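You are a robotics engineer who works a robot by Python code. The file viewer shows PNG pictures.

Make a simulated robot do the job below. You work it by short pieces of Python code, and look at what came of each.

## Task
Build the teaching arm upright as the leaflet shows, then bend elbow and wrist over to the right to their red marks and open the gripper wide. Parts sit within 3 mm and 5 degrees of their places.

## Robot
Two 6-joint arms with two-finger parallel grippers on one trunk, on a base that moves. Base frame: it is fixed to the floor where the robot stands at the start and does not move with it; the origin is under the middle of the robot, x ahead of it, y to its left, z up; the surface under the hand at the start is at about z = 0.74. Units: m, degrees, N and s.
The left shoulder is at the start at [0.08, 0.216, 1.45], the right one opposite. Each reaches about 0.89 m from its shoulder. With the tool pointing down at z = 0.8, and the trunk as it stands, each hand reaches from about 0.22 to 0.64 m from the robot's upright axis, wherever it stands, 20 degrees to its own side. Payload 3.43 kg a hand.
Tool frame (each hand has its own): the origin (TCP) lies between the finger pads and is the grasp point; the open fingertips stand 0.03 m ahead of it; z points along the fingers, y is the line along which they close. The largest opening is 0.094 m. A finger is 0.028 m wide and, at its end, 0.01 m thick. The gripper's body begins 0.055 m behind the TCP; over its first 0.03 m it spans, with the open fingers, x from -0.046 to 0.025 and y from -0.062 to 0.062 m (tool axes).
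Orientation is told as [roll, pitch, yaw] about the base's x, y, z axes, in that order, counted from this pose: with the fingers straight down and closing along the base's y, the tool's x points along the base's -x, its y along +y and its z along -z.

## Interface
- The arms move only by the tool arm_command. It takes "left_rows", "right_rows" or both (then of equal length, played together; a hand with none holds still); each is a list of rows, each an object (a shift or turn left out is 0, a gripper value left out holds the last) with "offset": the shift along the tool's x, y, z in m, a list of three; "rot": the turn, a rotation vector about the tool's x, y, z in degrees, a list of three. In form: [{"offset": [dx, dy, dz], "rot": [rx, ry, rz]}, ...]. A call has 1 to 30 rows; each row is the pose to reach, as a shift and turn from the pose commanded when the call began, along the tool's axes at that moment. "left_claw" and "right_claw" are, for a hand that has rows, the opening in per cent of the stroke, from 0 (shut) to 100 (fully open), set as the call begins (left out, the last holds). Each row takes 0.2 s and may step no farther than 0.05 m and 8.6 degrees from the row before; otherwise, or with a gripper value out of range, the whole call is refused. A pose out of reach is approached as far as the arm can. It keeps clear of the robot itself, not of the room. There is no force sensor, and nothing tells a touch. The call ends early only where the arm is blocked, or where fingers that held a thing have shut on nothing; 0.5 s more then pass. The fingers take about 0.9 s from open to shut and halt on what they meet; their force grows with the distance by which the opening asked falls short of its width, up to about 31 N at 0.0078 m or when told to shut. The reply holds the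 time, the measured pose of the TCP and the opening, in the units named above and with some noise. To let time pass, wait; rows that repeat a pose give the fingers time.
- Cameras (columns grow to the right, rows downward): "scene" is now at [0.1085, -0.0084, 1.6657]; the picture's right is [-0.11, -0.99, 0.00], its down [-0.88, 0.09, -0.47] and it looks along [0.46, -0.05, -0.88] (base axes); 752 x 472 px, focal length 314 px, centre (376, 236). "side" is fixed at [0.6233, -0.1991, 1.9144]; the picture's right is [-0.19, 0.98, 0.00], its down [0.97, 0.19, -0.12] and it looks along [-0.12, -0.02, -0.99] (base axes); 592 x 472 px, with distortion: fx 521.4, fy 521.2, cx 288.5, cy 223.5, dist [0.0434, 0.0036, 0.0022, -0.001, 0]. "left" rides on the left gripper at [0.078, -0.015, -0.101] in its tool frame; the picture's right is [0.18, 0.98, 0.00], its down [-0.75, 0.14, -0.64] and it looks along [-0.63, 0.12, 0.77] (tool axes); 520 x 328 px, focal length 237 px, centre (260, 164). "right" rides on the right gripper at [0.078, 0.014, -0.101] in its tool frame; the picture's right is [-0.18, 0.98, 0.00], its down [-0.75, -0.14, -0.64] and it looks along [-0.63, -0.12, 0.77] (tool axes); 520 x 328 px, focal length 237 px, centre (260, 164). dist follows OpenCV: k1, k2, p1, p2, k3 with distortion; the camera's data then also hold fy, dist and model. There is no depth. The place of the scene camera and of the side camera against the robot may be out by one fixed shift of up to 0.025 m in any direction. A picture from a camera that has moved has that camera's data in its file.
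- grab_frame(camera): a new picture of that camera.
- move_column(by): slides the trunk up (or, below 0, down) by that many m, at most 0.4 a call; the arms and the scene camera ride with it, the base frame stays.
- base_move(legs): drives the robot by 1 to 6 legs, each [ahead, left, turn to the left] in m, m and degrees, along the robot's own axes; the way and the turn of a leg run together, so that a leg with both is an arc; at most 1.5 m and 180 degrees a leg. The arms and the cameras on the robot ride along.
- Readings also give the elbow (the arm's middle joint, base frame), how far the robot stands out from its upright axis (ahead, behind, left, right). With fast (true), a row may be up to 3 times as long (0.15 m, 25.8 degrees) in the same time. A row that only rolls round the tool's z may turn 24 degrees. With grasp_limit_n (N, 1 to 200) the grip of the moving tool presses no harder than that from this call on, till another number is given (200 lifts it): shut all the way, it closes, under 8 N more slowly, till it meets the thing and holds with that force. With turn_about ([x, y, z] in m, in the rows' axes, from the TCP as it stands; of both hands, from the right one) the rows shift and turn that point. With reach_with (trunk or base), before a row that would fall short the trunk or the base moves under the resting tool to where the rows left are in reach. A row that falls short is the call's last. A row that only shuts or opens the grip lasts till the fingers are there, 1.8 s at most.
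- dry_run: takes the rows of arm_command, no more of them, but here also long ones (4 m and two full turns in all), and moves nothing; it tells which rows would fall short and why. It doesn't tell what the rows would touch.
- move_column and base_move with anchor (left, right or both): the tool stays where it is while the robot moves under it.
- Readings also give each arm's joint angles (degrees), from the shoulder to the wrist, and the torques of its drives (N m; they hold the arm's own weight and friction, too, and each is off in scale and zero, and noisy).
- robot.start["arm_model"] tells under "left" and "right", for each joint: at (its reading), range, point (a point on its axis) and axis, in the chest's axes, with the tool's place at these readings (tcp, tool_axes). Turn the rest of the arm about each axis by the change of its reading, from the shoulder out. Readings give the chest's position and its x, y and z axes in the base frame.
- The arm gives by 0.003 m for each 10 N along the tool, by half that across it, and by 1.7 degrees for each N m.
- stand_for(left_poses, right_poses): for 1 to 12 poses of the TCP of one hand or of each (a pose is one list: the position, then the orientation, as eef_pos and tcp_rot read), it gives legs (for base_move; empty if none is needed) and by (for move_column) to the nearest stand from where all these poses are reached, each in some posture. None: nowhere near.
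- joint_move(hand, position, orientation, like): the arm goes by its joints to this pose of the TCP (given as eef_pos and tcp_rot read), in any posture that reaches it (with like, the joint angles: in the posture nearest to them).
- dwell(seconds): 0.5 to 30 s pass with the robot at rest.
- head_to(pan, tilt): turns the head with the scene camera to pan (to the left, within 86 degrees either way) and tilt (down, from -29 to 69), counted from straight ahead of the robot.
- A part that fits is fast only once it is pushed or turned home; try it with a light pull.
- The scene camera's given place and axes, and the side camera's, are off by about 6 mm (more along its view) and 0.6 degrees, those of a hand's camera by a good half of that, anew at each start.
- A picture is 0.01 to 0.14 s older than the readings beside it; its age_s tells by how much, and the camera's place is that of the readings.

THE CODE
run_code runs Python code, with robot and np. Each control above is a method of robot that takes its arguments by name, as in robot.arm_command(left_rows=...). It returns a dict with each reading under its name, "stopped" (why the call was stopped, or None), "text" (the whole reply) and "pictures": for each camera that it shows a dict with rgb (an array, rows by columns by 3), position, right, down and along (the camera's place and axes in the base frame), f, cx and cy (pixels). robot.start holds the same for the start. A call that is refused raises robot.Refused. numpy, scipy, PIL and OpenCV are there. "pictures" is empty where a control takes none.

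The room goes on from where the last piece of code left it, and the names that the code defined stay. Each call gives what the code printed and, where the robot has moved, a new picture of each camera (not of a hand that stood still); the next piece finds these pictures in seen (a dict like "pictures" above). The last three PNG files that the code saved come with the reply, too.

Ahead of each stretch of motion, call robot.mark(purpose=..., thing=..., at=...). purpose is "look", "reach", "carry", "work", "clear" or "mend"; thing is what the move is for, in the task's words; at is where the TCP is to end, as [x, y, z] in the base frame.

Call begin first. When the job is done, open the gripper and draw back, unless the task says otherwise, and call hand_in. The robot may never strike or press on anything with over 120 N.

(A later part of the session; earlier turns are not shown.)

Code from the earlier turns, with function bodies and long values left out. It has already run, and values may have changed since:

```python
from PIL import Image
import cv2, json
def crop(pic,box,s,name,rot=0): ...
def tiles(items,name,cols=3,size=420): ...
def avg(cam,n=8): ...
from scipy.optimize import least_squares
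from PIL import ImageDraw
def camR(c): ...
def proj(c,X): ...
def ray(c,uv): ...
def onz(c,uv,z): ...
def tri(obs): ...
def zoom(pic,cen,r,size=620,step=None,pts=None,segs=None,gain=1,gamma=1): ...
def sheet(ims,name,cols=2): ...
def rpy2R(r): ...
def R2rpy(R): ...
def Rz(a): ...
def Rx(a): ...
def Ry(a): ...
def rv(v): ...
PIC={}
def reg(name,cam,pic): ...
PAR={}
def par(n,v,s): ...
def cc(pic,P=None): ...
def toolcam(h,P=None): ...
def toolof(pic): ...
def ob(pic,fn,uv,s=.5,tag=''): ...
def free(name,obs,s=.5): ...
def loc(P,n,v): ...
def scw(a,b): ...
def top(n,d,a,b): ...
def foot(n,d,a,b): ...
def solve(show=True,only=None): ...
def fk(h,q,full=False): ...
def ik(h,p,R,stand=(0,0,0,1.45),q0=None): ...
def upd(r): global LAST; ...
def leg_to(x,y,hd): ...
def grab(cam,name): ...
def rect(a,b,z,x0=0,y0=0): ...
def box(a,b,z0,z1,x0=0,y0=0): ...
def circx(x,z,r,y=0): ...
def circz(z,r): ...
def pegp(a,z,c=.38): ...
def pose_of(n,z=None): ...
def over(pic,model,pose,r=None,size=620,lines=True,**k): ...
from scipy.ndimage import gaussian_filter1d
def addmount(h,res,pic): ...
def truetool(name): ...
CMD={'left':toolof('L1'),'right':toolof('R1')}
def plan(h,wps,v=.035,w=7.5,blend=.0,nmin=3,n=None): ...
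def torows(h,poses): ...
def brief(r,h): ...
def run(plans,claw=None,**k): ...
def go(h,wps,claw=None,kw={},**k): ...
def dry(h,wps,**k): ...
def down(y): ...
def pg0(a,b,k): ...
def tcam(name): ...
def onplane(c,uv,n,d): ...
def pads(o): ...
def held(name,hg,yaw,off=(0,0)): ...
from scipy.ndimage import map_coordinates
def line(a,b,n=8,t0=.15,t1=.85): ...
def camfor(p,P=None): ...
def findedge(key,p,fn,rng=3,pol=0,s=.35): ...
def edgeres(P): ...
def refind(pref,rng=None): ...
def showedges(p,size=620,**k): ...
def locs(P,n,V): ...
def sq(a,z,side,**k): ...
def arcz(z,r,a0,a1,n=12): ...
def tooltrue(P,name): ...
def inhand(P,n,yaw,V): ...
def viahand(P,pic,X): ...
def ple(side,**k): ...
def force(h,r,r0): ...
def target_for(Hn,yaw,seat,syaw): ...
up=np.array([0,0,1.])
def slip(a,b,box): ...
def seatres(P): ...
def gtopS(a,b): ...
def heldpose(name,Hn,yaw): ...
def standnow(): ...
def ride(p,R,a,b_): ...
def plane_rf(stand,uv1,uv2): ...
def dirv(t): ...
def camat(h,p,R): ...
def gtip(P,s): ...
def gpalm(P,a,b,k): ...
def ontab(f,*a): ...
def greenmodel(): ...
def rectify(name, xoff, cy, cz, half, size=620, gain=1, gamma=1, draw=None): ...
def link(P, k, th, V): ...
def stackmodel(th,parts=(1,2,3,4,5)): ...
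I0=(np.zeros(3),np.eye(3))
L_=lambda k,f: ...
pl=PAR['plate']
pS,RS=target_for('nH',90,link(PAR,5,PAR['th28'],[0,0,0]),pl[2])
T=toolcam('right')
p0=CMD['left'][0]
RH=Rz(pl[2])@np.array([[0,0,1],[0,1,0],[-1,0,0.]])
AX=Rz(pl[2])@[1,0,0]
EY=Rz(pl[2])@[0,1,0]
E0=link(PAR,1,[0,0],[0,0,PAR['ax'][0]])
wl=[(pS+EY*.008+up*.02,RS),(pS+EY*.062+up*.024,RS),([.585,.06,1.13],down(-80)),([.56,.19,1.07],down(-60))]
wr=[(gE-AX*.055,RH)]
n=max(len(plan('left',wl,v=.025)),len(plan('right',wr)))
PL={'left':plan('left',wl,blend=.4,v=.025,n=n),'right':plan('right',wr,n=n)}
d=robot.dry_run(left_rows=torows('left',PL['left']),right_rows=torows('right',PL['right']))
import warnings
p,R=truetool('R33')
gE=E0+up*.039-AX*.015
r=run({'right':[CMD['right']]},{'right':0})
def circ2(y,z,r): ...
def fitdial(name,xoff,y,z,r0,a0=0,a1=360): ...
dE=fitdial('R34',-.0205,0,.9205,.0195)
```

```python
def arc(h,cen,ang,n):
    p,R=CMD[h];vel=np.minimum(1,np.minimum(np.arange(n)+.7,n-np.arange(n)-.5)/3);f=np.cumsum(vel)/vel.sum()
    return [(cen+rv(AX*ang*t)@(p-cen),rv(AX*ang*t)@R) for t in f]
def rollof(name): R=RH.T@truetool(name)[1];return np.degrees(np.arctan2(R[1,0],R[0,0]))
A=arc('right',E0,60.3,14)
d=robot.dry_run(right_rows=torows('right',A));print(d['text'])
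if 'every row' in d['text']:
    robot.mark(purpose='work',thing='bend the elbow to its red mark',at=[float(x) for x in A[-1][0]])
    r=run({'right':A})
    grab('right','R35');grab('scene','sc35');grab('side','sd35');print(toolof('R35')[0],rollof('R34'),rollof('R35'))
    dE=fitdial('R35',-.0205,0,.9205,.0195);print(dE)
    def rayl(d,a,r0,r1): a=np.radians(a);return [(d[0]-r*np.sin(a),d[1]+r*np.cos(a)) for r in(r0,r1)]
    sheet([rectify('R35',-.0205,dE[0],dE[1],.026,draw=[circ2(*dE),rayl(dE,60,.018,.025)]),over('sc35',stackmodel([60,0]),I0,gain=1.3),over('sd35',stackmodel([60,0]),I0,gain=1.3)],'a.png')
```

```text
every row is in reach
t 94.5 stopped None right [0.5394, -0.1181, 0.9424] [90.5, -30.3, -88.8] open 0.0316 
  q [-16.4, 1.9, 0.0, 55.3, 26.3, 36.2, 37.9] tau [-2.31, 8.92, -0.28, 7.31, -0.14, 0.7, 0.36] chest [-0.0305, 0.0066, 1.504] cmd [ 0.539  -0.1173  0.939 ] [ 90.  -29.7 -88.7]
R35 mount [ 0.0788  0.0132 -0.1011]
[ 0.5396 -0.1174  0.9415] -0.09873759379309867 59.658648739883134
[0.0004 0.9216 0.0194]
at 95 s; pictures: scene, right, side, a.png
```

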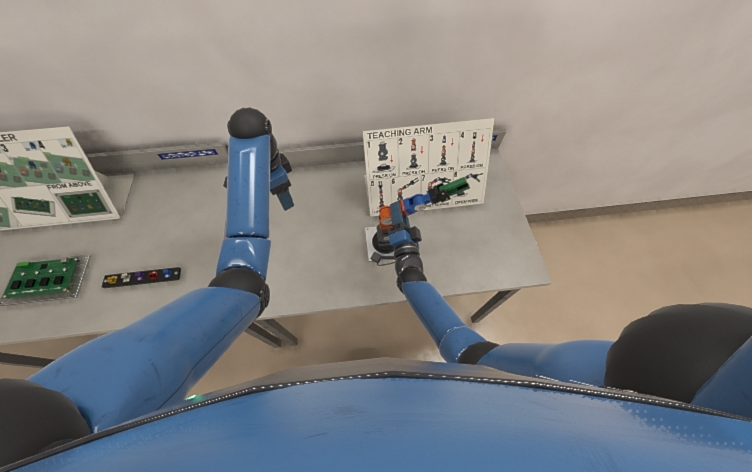

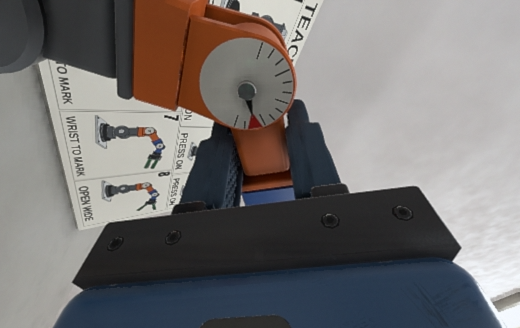

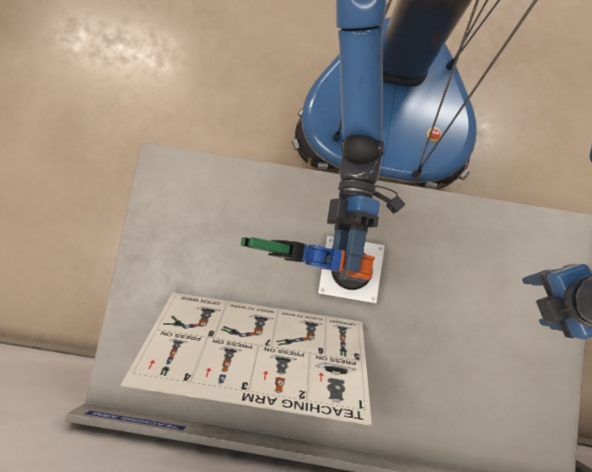

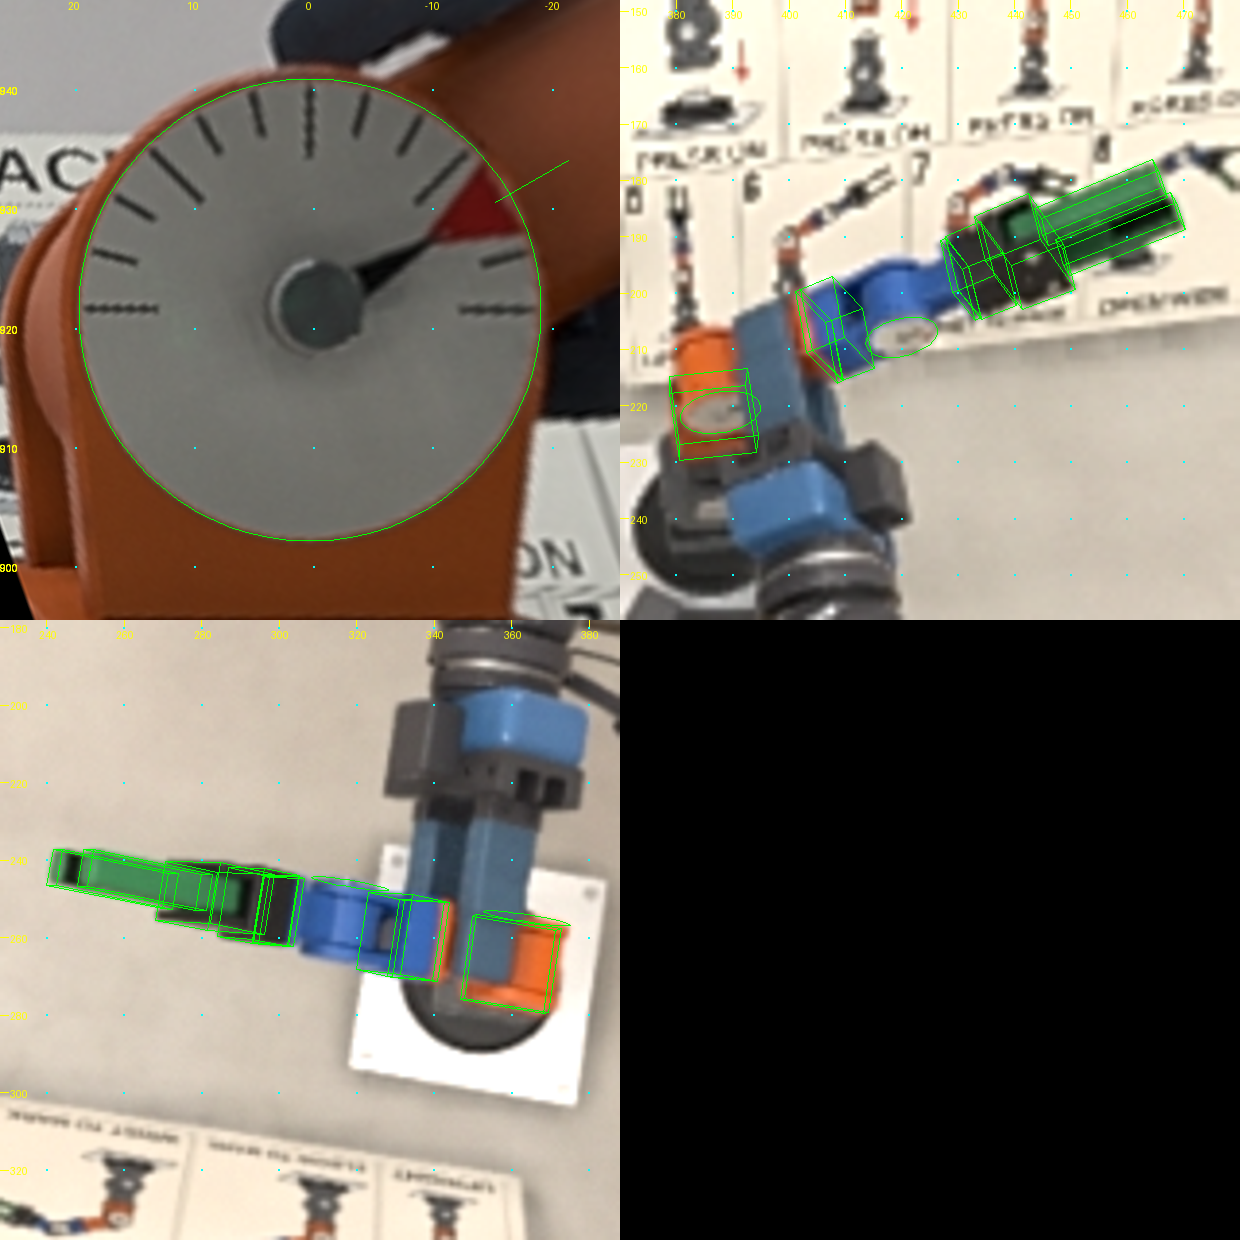

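```python
def dirv(t): return rv(AX*t)@up
LEW=PAR['o_d'][1]-PAR['ax'][0]+PAR['ax'][1];W0=E0+LEW*dirv(60);R60=rv(AX*60)@RH
gW=W0+.036*dirv(60)-AX*.013
robot.mark(purpose='clear',thing='orange forearm',at=[float(x) for x in CMD['right'][0]-AX*.055])
r=run({'right':[CMD['right']]},{'right':54})
grab('right','R36');dE=fitdial('R36',-.0205,0,.9205,.0195)
def intool(name,X): p,R=truetool(name);return R.T@(X-p)
print('dial in tool',intool('R36',locs(PAR,'plate',[-.0205,dE[0],dE[1]])),'expected',CMD['right'][1].T@(E0-AX*.0205-CMD['right'][0]))
p0=CMD['right'][0]
wp=[(p0-AX*.058,R60),(gW-AX*.06,R60),(gW,R60)]
d=robot.dry_run(right_rows=torows('right',plan('right',wp,v=.022,blend=.35)));print(d['text'])
for p,R in plan('right',wp,v=.022,blend=.35): print(round((p-E0)@AX+.03,3),round((p-E0)@dirv(60),3),end=' | ')
rectify('R36',-.0205,dE[0],dE[1],.026,draw=[circ2(*dE),rayl(dE,60,.018,.025)]).save('a.png')
crop(PIC['R35'],(75,105,175,230),9,'b.png',90)
```

```text
t 95.3 stopped None right [0.538, -0.1184, 0.941] [89.9, -30.2, -88.4] open 0.0506 
  q [-16.3, 1.7, 0.0, 55.9, 26.6, 35.4, 37.6] tau [-1.01, 8.5, -0.09, 7.22, -0.2, 0.86, 0.13] chest [-0.0304, 0.0063, 1.5032] cmd [ 0.539  -0.1173  0.939 ] [ 90.  -29.7 -88.7]
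R36 mount [ 0.0766  0.0149 -0.1008]
dial in tool [ 0.0402  0.0006 -0.0045] expected [ 0.039  -0.     -0.0055]
every row is in reach
0.008 0.039 | -0.009 0.039 | -0.03 0.039 | -0.043 0.049 | -0.043 0.07 | -0.043 0.092 | -0.043 0.114 | -0.041 0.134 | -0.025 0.139 | -0.003 0.139 | 0.012 0.139 | 0.017 0.139 |
at 95 s; pictures: scene, right, side, a.png, b.png
```

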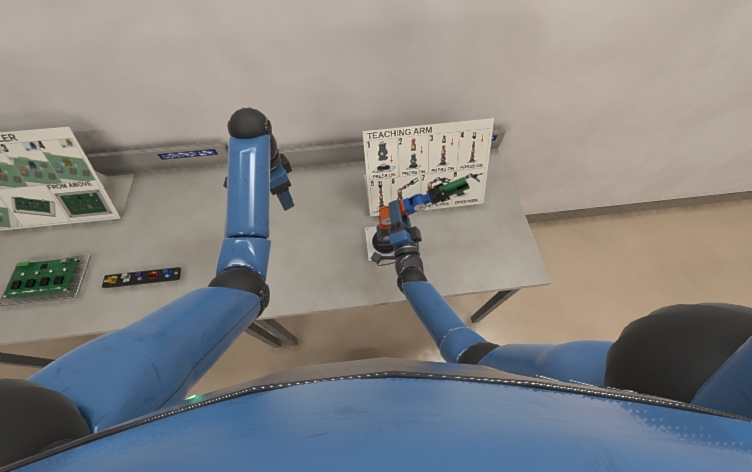

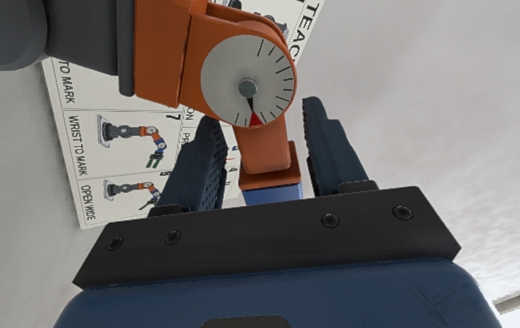

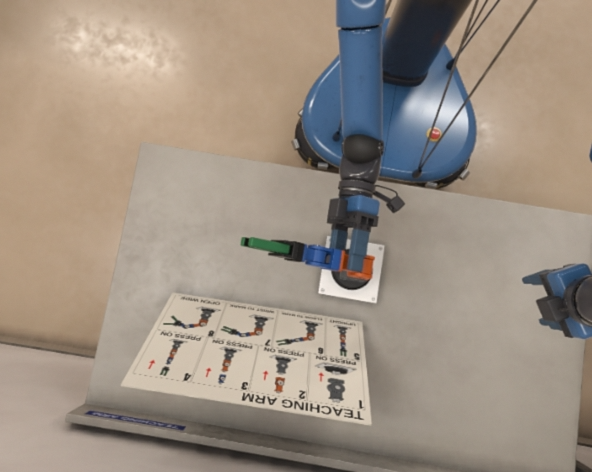

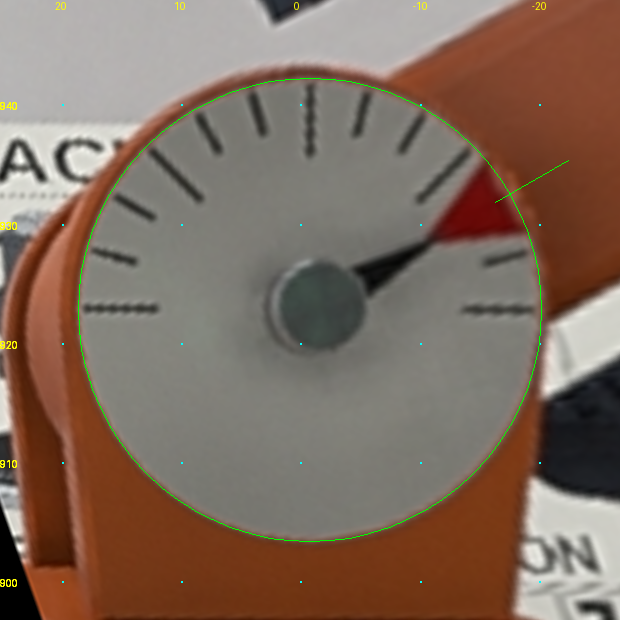

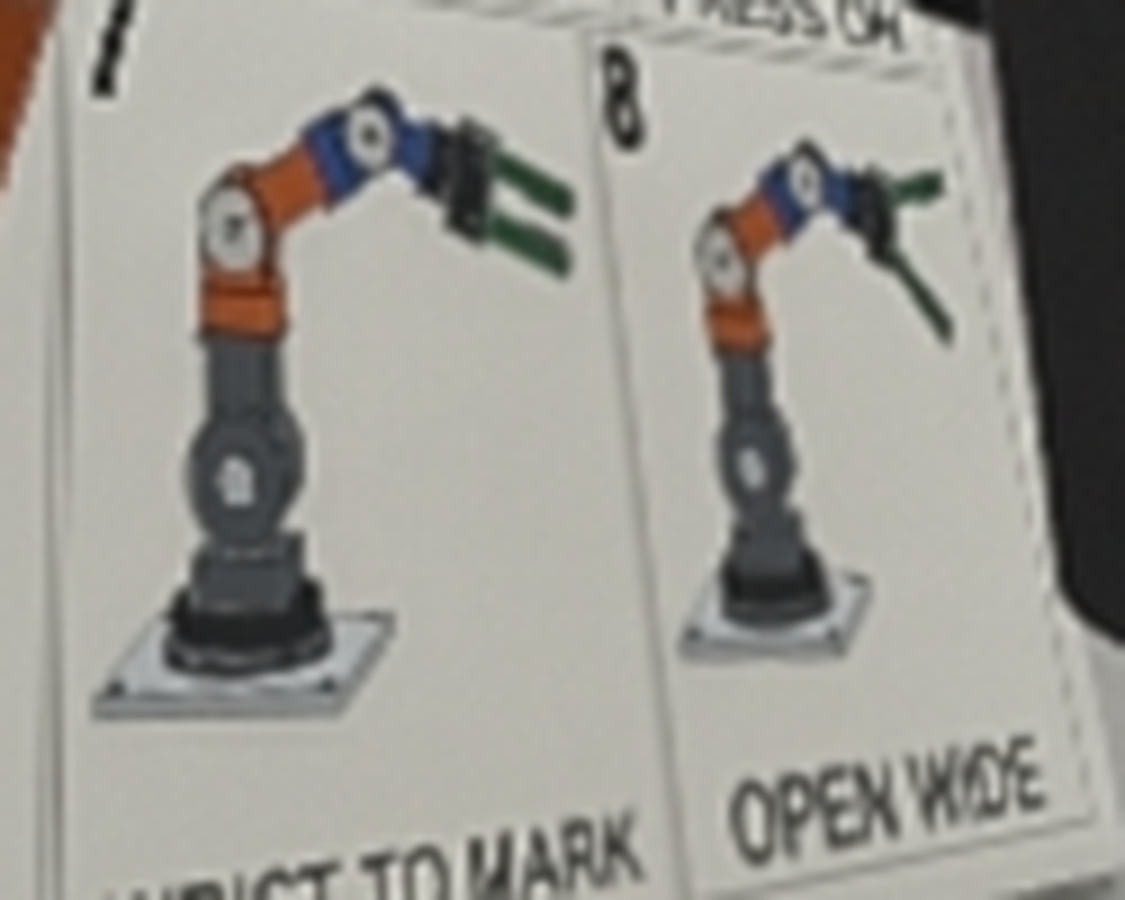

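```python
p0,R_=CMD['right'];CMD['right']=(p0-R_@np.array([.0012,.0006,.001]),R_);p0=CMD['right'][0]
wp=[(p0-AX*.058,R60),(gW-AX*.062,R60),(gW-AX*.048,R60)]
robot.mark(purpose='reach',thing='wrist of the teaching arm',at=[float(x) for x in gW])
r=go('right',wp,v=.022,blend=.35)
grab('right','R37');print(toolof('R37')[0],rollof('R37'))
def toplane(X): pl=PAR['plate'];return Rz(-pl[2])@(np.array(X)-[pl[0],pl[1],0])
w=toplane(W0);dW=fitdial('R37',-.0188,w[1],w[2]+.002,.0165);print('model',w,'seen',dW)
sheet([rectify('R37',-.0188,dW[0],dW[1],.024,draw=[circ2(*dW),rayl(dW,60,.017,.023),rayl(dW,105,.017,.023)]),rectify('R37',-.0135,w[1]-.06,w[2]+.035,.07,gain=1.5,gamma=.7)],'a.png')
```

```text
t 97.8 stopped None right [0.4964, -0.2048, 0.9922] [89.8, -30.2, -88.3] open 0.0506 
  q [0.6, -12.2, 0.0, 80.8, -5.1, 21.4, 64.6] tau [-1.67, 4.87, -0.22, 8.01, 0.09, 1.08, 0.17] chest [-0.0302, 0.0064, 1.5032] cmd [ 0.4949 -0.205   0.9893] [ 90.  -30.  -88.7]
R37 mount [ 0.0794  0.0129 -0.1009]
[ 0.4964 -0.2043  0.9905] 59.839224051496146
model [-0.     -0.0894  0.9713] seen [-0.0901  0.9729  0.0166]
at 98 s; pictures: scene, right, side, a.png
```

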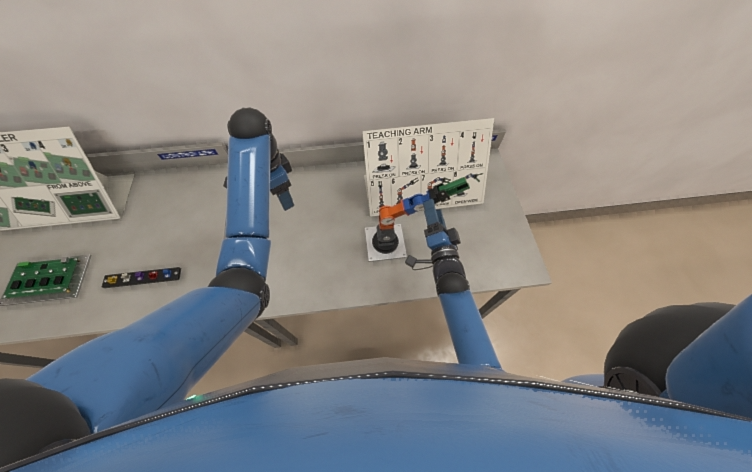

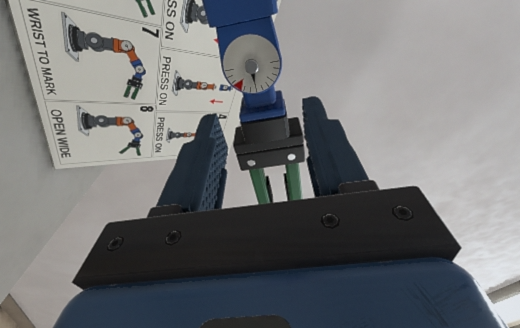

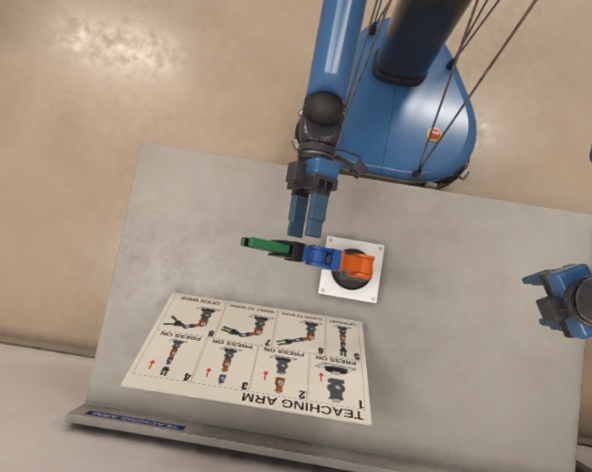

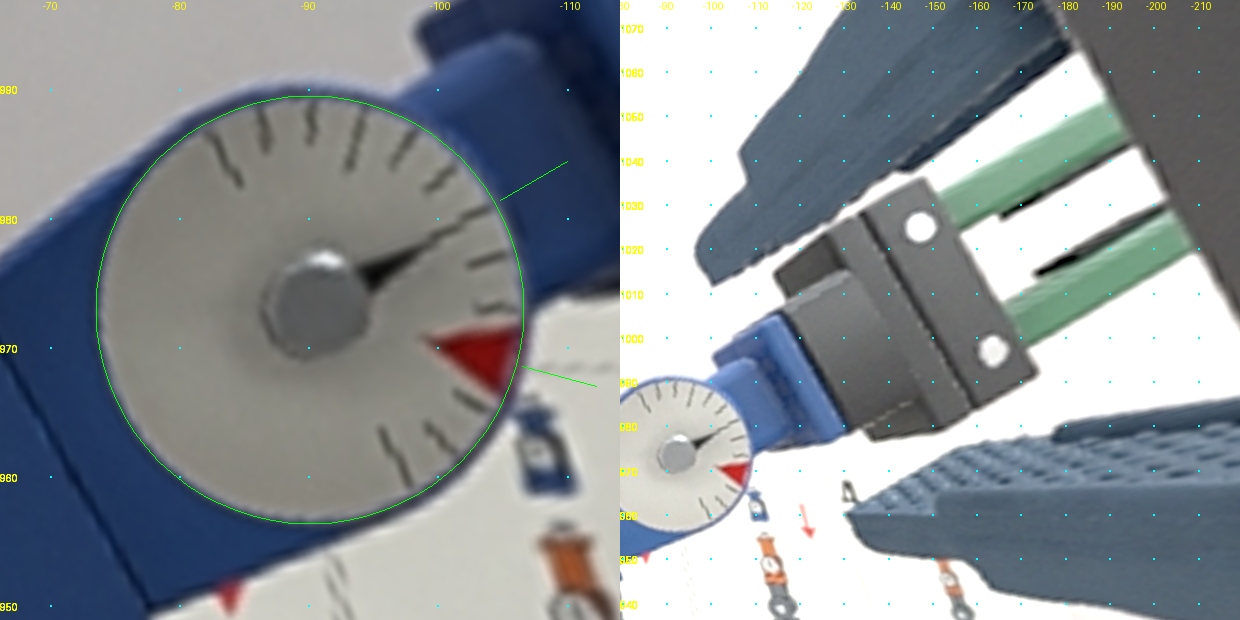

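```python
CMD['right']=truetool('R37');W1=locs(PAR,'plate',[0,dW[0],dW[1]])
gW=W1+.036*dirv(60)-AX*.013
r=go('right',[(gW,R60)],claw=50,v=.02)
grab('right','R38');w=toplane(W1);d_=fitdial('R38',-.0188,w[1],w[2],.0165)
q=intool('R38',locs(PAR,'plate',[-.0188,d_[0],d_[1]]));print('dial in tool',q,d_,rollof('R38'))
if abs(q[1])<.0015 and not r['stopped']:
    r=run({'right':[CMD['right']]},{'right':0})
    grab('right','R39');d_=fitdial('R39',-.0188,w[1],w[2],.0165)
    q=intool('R39',locs(PAR,'plate',[-.0188,d_[0],d_[1]]));print('dial in tool',q,d_,rollof('R39'))
    rectify('R39',-.0188,d_[0],d_[1],.024,draw=[circ2(*d_),rayl(d_,60,.017,.023),rayl(d_,105,.017,.023),rayl(d_,150,.017,.023),rayl(d_,-30,.017,.023)]).save('a.png')
```

```text
t 99.1 stopped None right [0.5436, -0.206, 0.993] [89.9, -30.2, -88.4] open 0.0468 
  q [0.6, -5.1, 0.0, 74.4, -5.2, 20.8, 64.7] tau [-1.7, 7.71, -0.31, 7.75, 0.09, 0.96, 0.16] chest [-0.0303, 0.0063, 1.5032] cmd [ 0.5429 -0.2046  0.9909] [ 90.  -30.  -88.7]
R38 mount [ 0.0789  0.0127 -0.1017]
dial in tool [ 0.0366 -0.0004 -0.0056] [-0.0911  0.9728  0.0164] 59.82885103884338
t 100.1 stopped None right [0.5436, -0.204, 0.9916] [89.9, -30.1, -88.8] open 0.0373 
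  q [0.3, -5.2, 0.0, 74.4, -3.3, 20.7, 62.9] tau [-1.57, 8.37, -0.15, 8.25, 0.11, 1.47, 0.16] chest [-0.0293, 0.0069, 1.5032] cmd [ 0.5429 -0.2046  0.9909] [ 90.  -30.  -88.7]
R39 mount [ 0.0762  0.0136 -0.1031]
dial in tool [ 0.0355 -0.0002 -0.0045] [-0.0915  0.9742  0.0166] 59.77350660555379
at 100 s; pictures: scene, right, side, a.png
```

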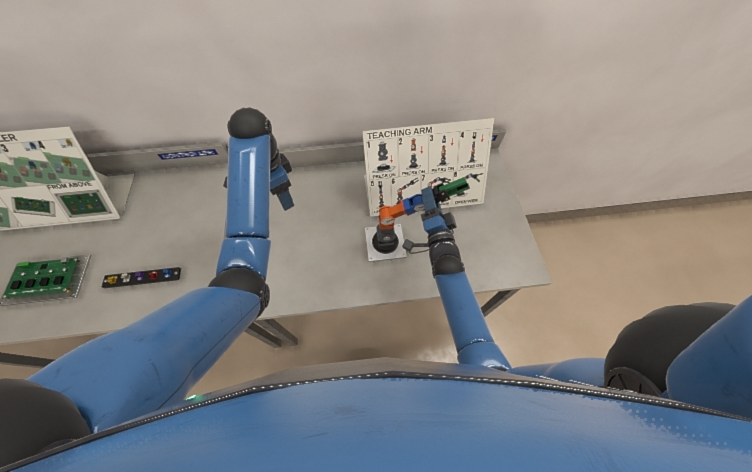

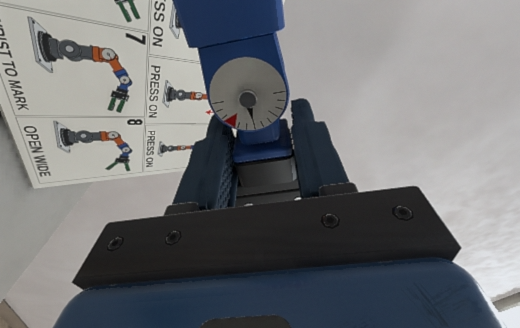

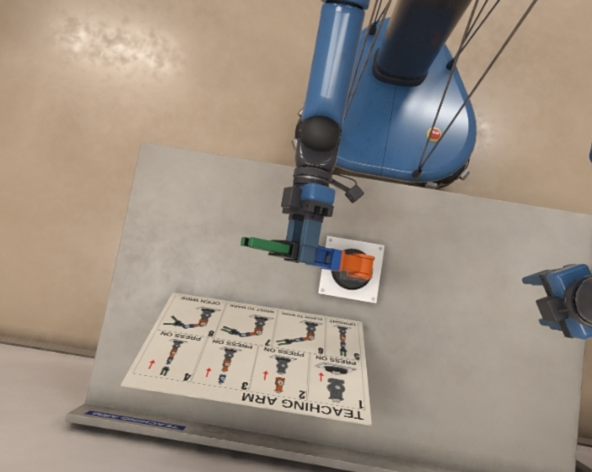

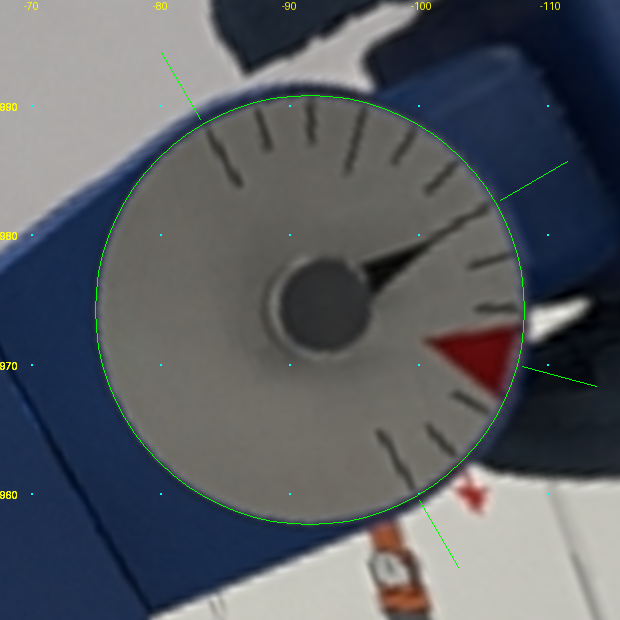

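```python
p,R=CMD['right'];cen=p+R@np.array([.0362,-.0003,0])
A=arc('right',cen,45.3,11)
d=robot.dry_run(right_rows=torows('right',A));print(d['text'])
if 'every row' in d['text']:
    robot.mark(purpose='work',thing='bend the wrist to its red mark',at=[float(x) for x in A[-1][0]])
    r=run({'right':A})
    grab('right','R40');grab('scene','sc40');grab('side','sd40')
    d_=fitdial('R40',-.0188,w[1],w[2],.0165)
    print('dial in tool',intool('R40',locs(PAR,'plate',[-.0188,d_[0],d_[1]])),d_,rollof('R40'))
    sheet([rectify('R40',-.0188,d_[0],d_[1],.024,draw=[circ2(*d_)]+[rayl(d_,a,.017,.023) for a in(-30,60,105,150)]),over('sc40',stackmodel([60,45]),I0,gain=1.3),over('sd40',stackmodel([60,45]),I0,gain=1.3)],'a.png')
```

```text
every row is in reach
t 102.6 stopped None right [0.5441, -0.2091, 0.9628] [89.9, 15.3, -88.7] open 0.0373 
  q [1.3, -2.4, 0.0, 65.8, -5.2, 26.7, 109.9] tau [-1.34, 7.57, -0.22, 7.53, 0.15, 0.99, 0.22] chest [-0.0318, 0.0064, 1.5031] cmd [ 0.543  -0.2084  0.9633] [ 90.   15.3 -88.7]
R40 mount [ 0.0779  0.0149 -0.1025]
dial in tool [ 0.0357 -0.0001 -0.0054] [-0.0916  0.973   0.0165] 105.20306636931267
at 103 s; pictures: scene, right, side, a.png
```

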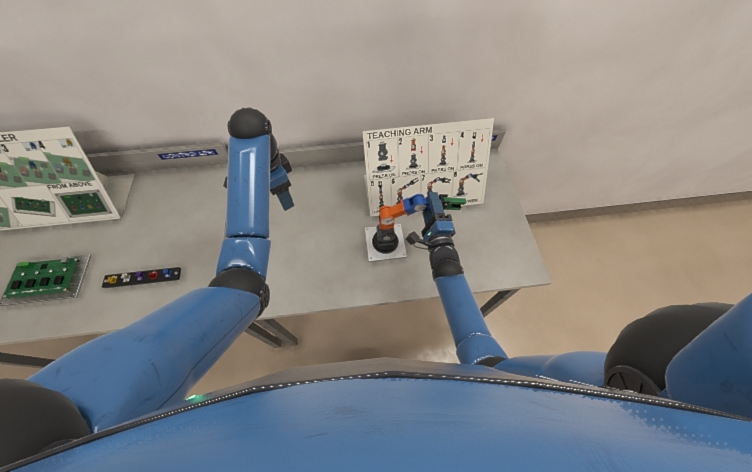

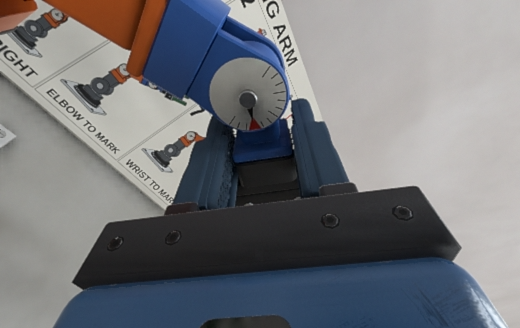

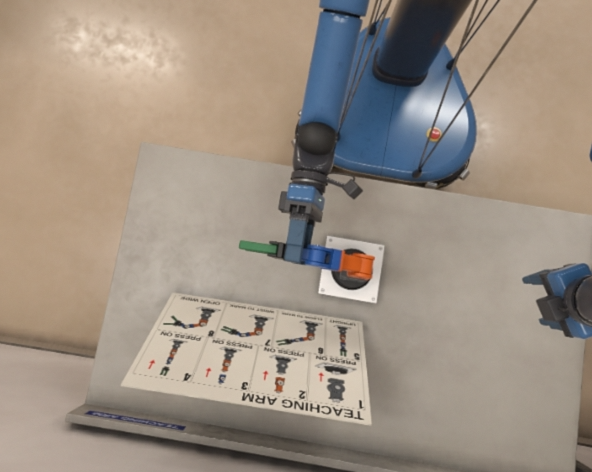

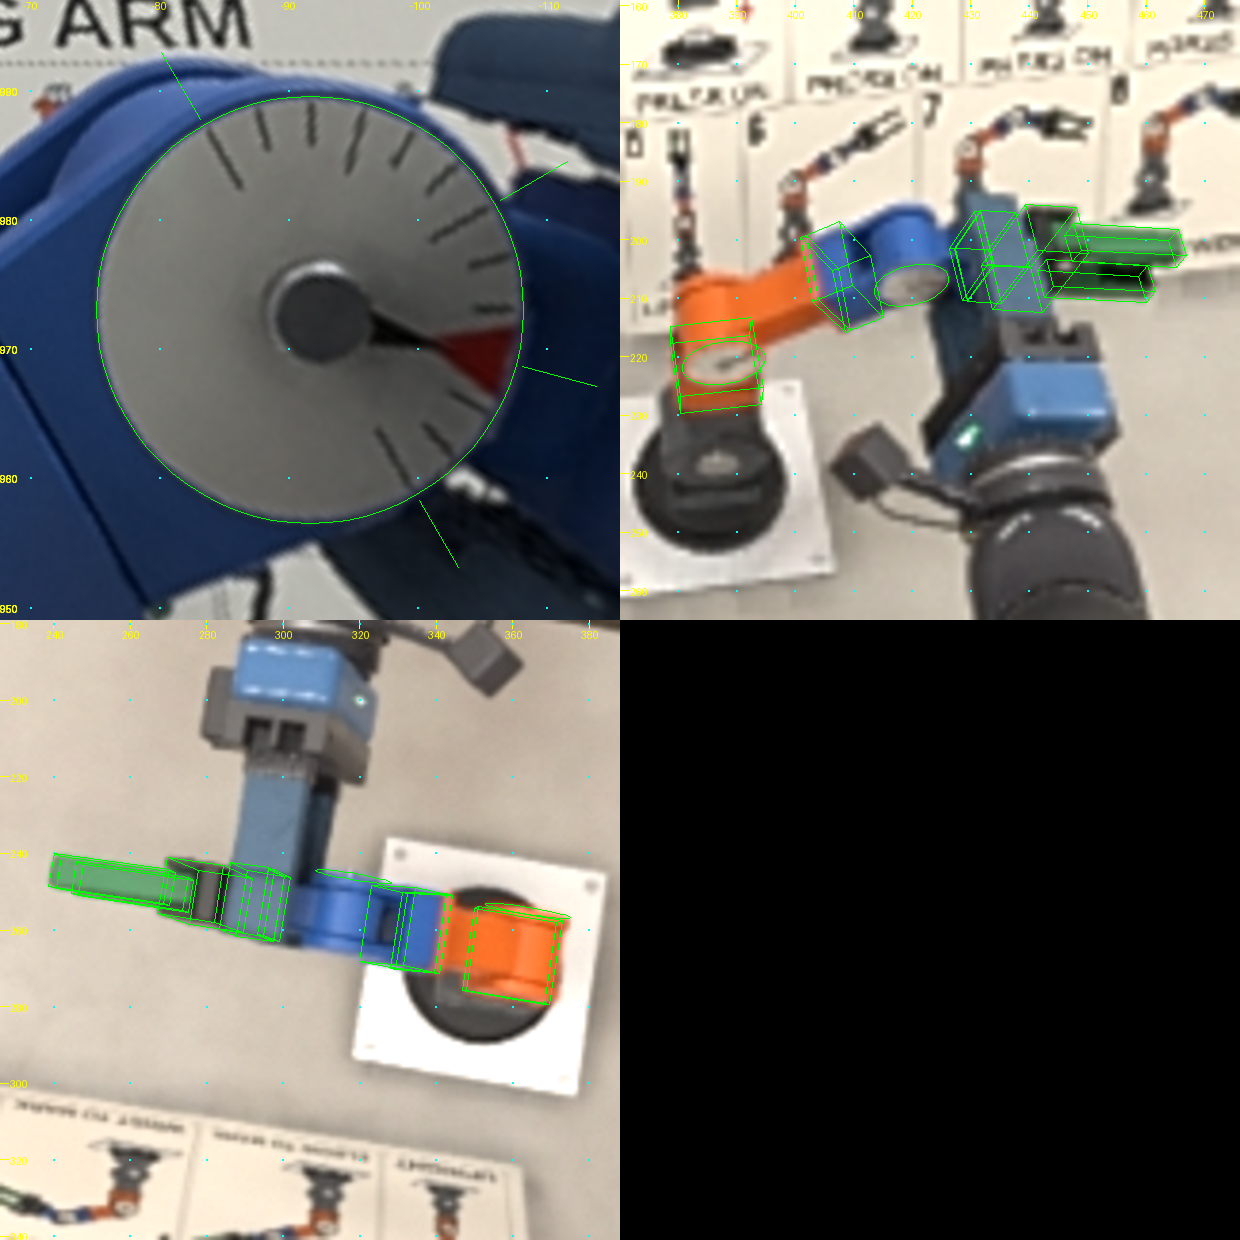

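```python
def rectplane(name,O,U,V,half,size=800,gain=1,gamma=1,stp=.01,draw=None,cen=(0,0)):
    c=cc(name);g=(np.arange(size)+.5)/size*2*half-half
    A_,B_=np.meshgrid(cen[0]+g,cen[1]-g);X=O+A_.reshape(-1,1)*U+B_.reshape(-1,1)*V
    uv=(proj(c,X)-.5).astype(np.float32).reshape(size,size,2)
    a=cv2.remap(c['rgb'],uv[...,0],uv[...,1],cv2.INTER_CUBIC);im=Image.fromarray((np.clip((a/255*gain)**gamma,0,1)*255).astype(np.uint8));d=ImageDraw.Draw(im)
    T=lambda u,v:((u-cen[0]+half)/2/half*size,(cen[1]-v+half)/2/half*size)
    for u in np.arange(np.ceil((cen[0]-half)/stp),np.floor((cen[0]+half)/stp)+1)*stp:
        d.text((T(u,0)[0]-6,0),'%d'%round(u*1000),fill=(255,0,0))
        for v in np.arange(np.ceil((cen[1]-half)/stp),np.floor((cen[1]+half)/stp)+1)*stp:
            x_,y_=T(u,v);d.rectangle([x_-1,y_-1,x_+1,y_+1],fill=(255,0,255));d.text((0,y_-5),'%d'%round(v*1000),fill=(255,0,0))
    for sg in (draw or []): d.line([T(*q) for q in sg],fill=(0,255,0))
    return im
rectplane('R37',W1-AX*.0075,dirv(60),dirv(-30),.05,900,gain=1.3,gamma=.7,cen=(.095,0)).save('a.png')
rectplane('R37',W1-AX*.0145,dirv(60),dirv(-30),.035,600,gain=1.3,gamma=.7,cen=(.07,0)).save('b.png')
U=PAR['lf_tr']-PAR['lf_tl'];U/=np.linalg.norm(U);V=PAR['lf_tl']-PAR['lf_bl'];V-=U*(U@V);V/=np.linalg.norm(V)
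sheet([rectplane('R37',PAR['lf_bl'],U,V,.06,620,cen=c_,gain=1.3) for c_ in((.24,.065),(.35,.065))],'c.png')
T=toolcam('right')
for nm,o,pts in[('R37',.0506,None)]:
    pass
```

```text
at 103 s; pictures: a.png, b.png, c.png
```

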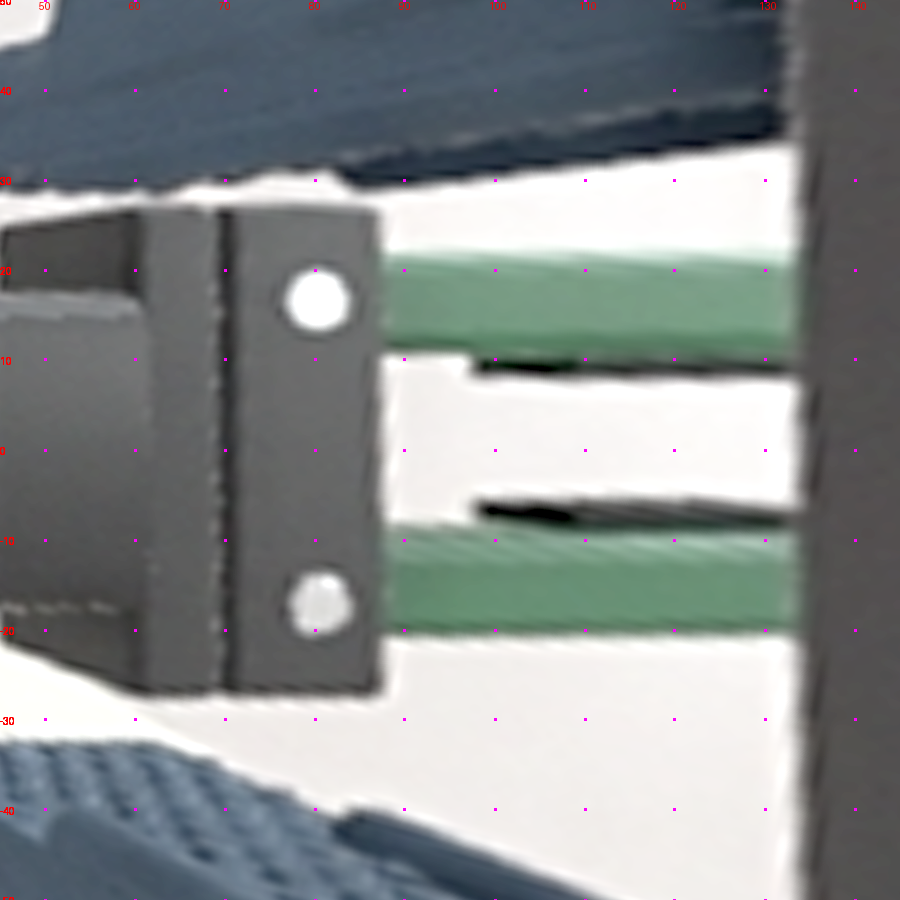

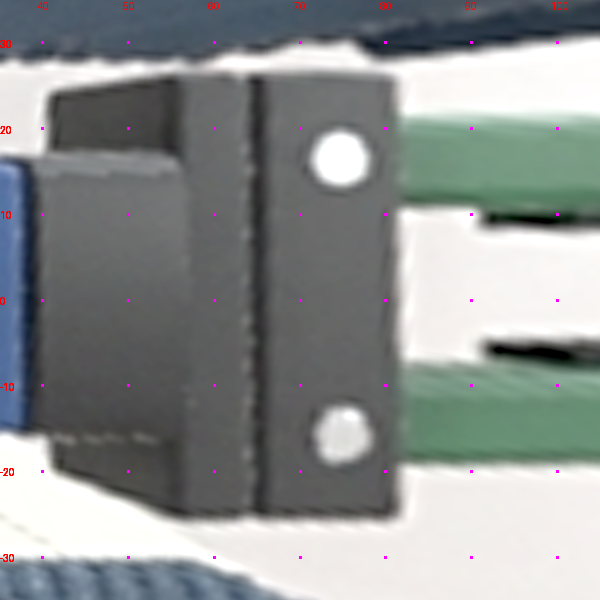

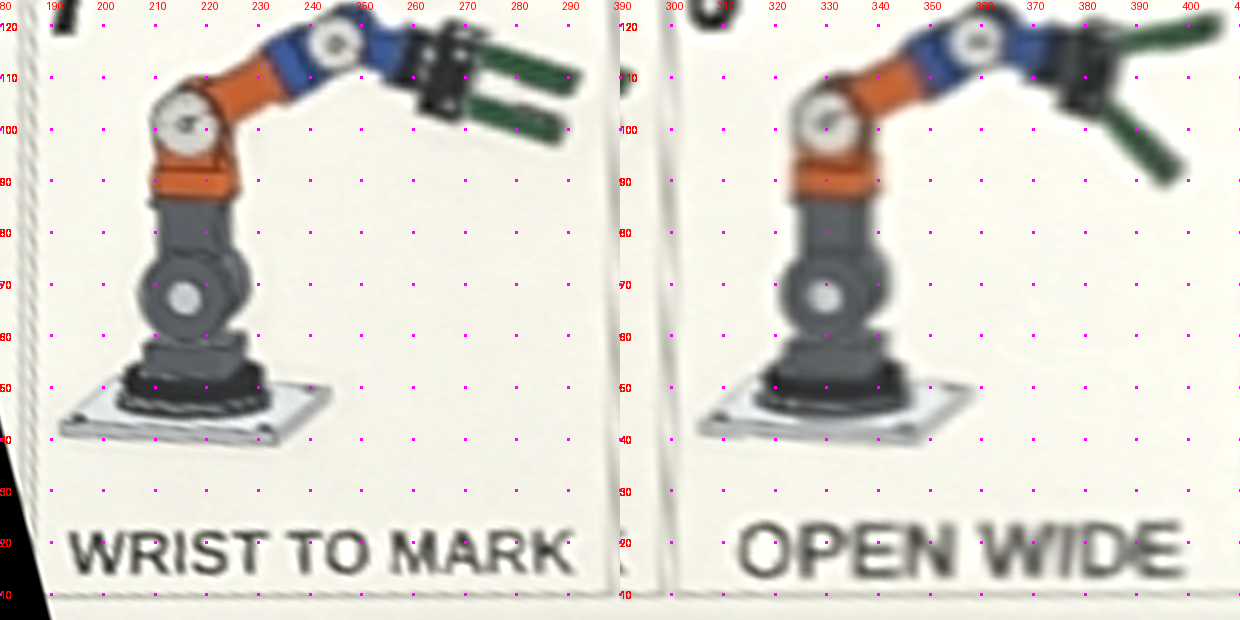

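```python
robot.mark(purpose='clear',thing='wrist of the teaching arm',at=[float(x) for x in CMD['right'][0]-AX*.046])
r=run({'right':[CMD['right']]},{'right':54})
grab('right','R41');d_=fitdial('R41',-.0188,w[1],w[2],.0165);print(d_,rollof('R41'))
CMD['right']=truetool('R41');W2=locs(PAR,'plate',[0,d_[0],d_[1]]);R105=rv(AX*105)@RH
im1=rectify('R41',-.0188,d_[0],d_[1],.024,draw=[circ2(*d_)]+[rayl(d_,a,.017,.023) for a in(-30,60,105,150)])
p0=CMD['right'][0]
r=go('right',[(p0-AX*.046,R105)],v=.022)
gF=W2+.123*dirv(105)+.0155*dirv(15)-AX*.023
robot.mark(purpose='reach',thing='upper finger of the teaching arm gripper',at=[float(x) for x in gF])
wp=[(gF-AX*.034,R105),(gF-AX*.023,R105)]
d=robot.dry_run(right_rows=torows('right',plan('right',wp,v=.022,blend=.3)));print(d['text'])
r=go('right',wp,claw=21.3,v=.022,blend=.3)
grab('right','R42');print(toolof('R42')[0],rollof('R42'))
def jawrects(name,O,U_,V_,o):
    p,R=truetool(name);out=[]
    for s in(-1,1):
        X=p+np.array([[.0136,s*o/2,.03],[-.0136,s*o/2,.03],[-.0136,s*(o/2+.011),.03],[.0136,s*(o/2+.011),.03],[.0136,s*o/2,.03]])@R.T-O;out.append(np.c_[X@U_,X@V_])
    return out
sheet([im1,rectplane('R42',W2-AX*.0145,dirv(105),dirv(15),.035,620,gain=1.3,gamma=.7,cen=(.07,0))],'a.png')
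rectplane('R42',W2-AX*.0075,dirv(105),dirv(15),.05,900,gain=1.3,gamma=.7,cen=(.105,0),draw=jawrects('R42',W2,dirv(105),dirv(15),r['right_opening'])).save('b.png')
```

```text
t 103.4 stopped None right [0.5449, -0.2075, 0.963] [89.9, 15.3, -88.7] open 0.051 
  q [1.2, -2.4, 0.0, 65.6, -5.1, 26.8, 109.9] tau [-1.43, 8.43, -0.29, 7.27, 0.08, 1.09, 0.13] chest [-0.0313, 0.0063, 1.5031] cmd [ 0.543  -0.2084  0.9633] [ 90.   15.3 -88.7]
R41 mount [ 0.0754  0.0144 -0.103 ]
[-0.0922  0.9725  0.0165] 105.2776943280735
t 104.9 stopped None right [0.4975, -0.2103, 0.9645] [90.3, 15.2, -88.7] open 0.051 
  q [1.7, -9.6, 0.0, 72.7, -6.0, 27.4, 110.6] tau [-1.85, 5.87, -0.16, 7.3, 0.1, 1.13, 0.13] chest [-0.0316, 0.0063, 1.5031] cmd [ 0.4971 -0.2111  0.9626] [ 90.   15.  -88.7]
every row is in reach
t 106.6 stopped None right [0.5143, -0.2982, 0.9578] [90.4, 14.7, -88.6] open 0.0203 
  q [20.4, -3.9, 0.0, 65.5, -39.4, 35.3, 138.7] tau [-1.88, 6.82, -0.19, 7.4, 0.41, 0.73, 0.17] chest [-0.0314, 0.0064, 1.5031] cmd [ 0.5119 -0.2991  0.9557] [ 90.   15.  -88.7]
R42 mount [ 0.0765  0.0132 -0.1037]
[ 0.5117 -0.2993  0.9564] 104.69582933471567
at 107 s; pictures: scene, right, side, a.png, b.png
```

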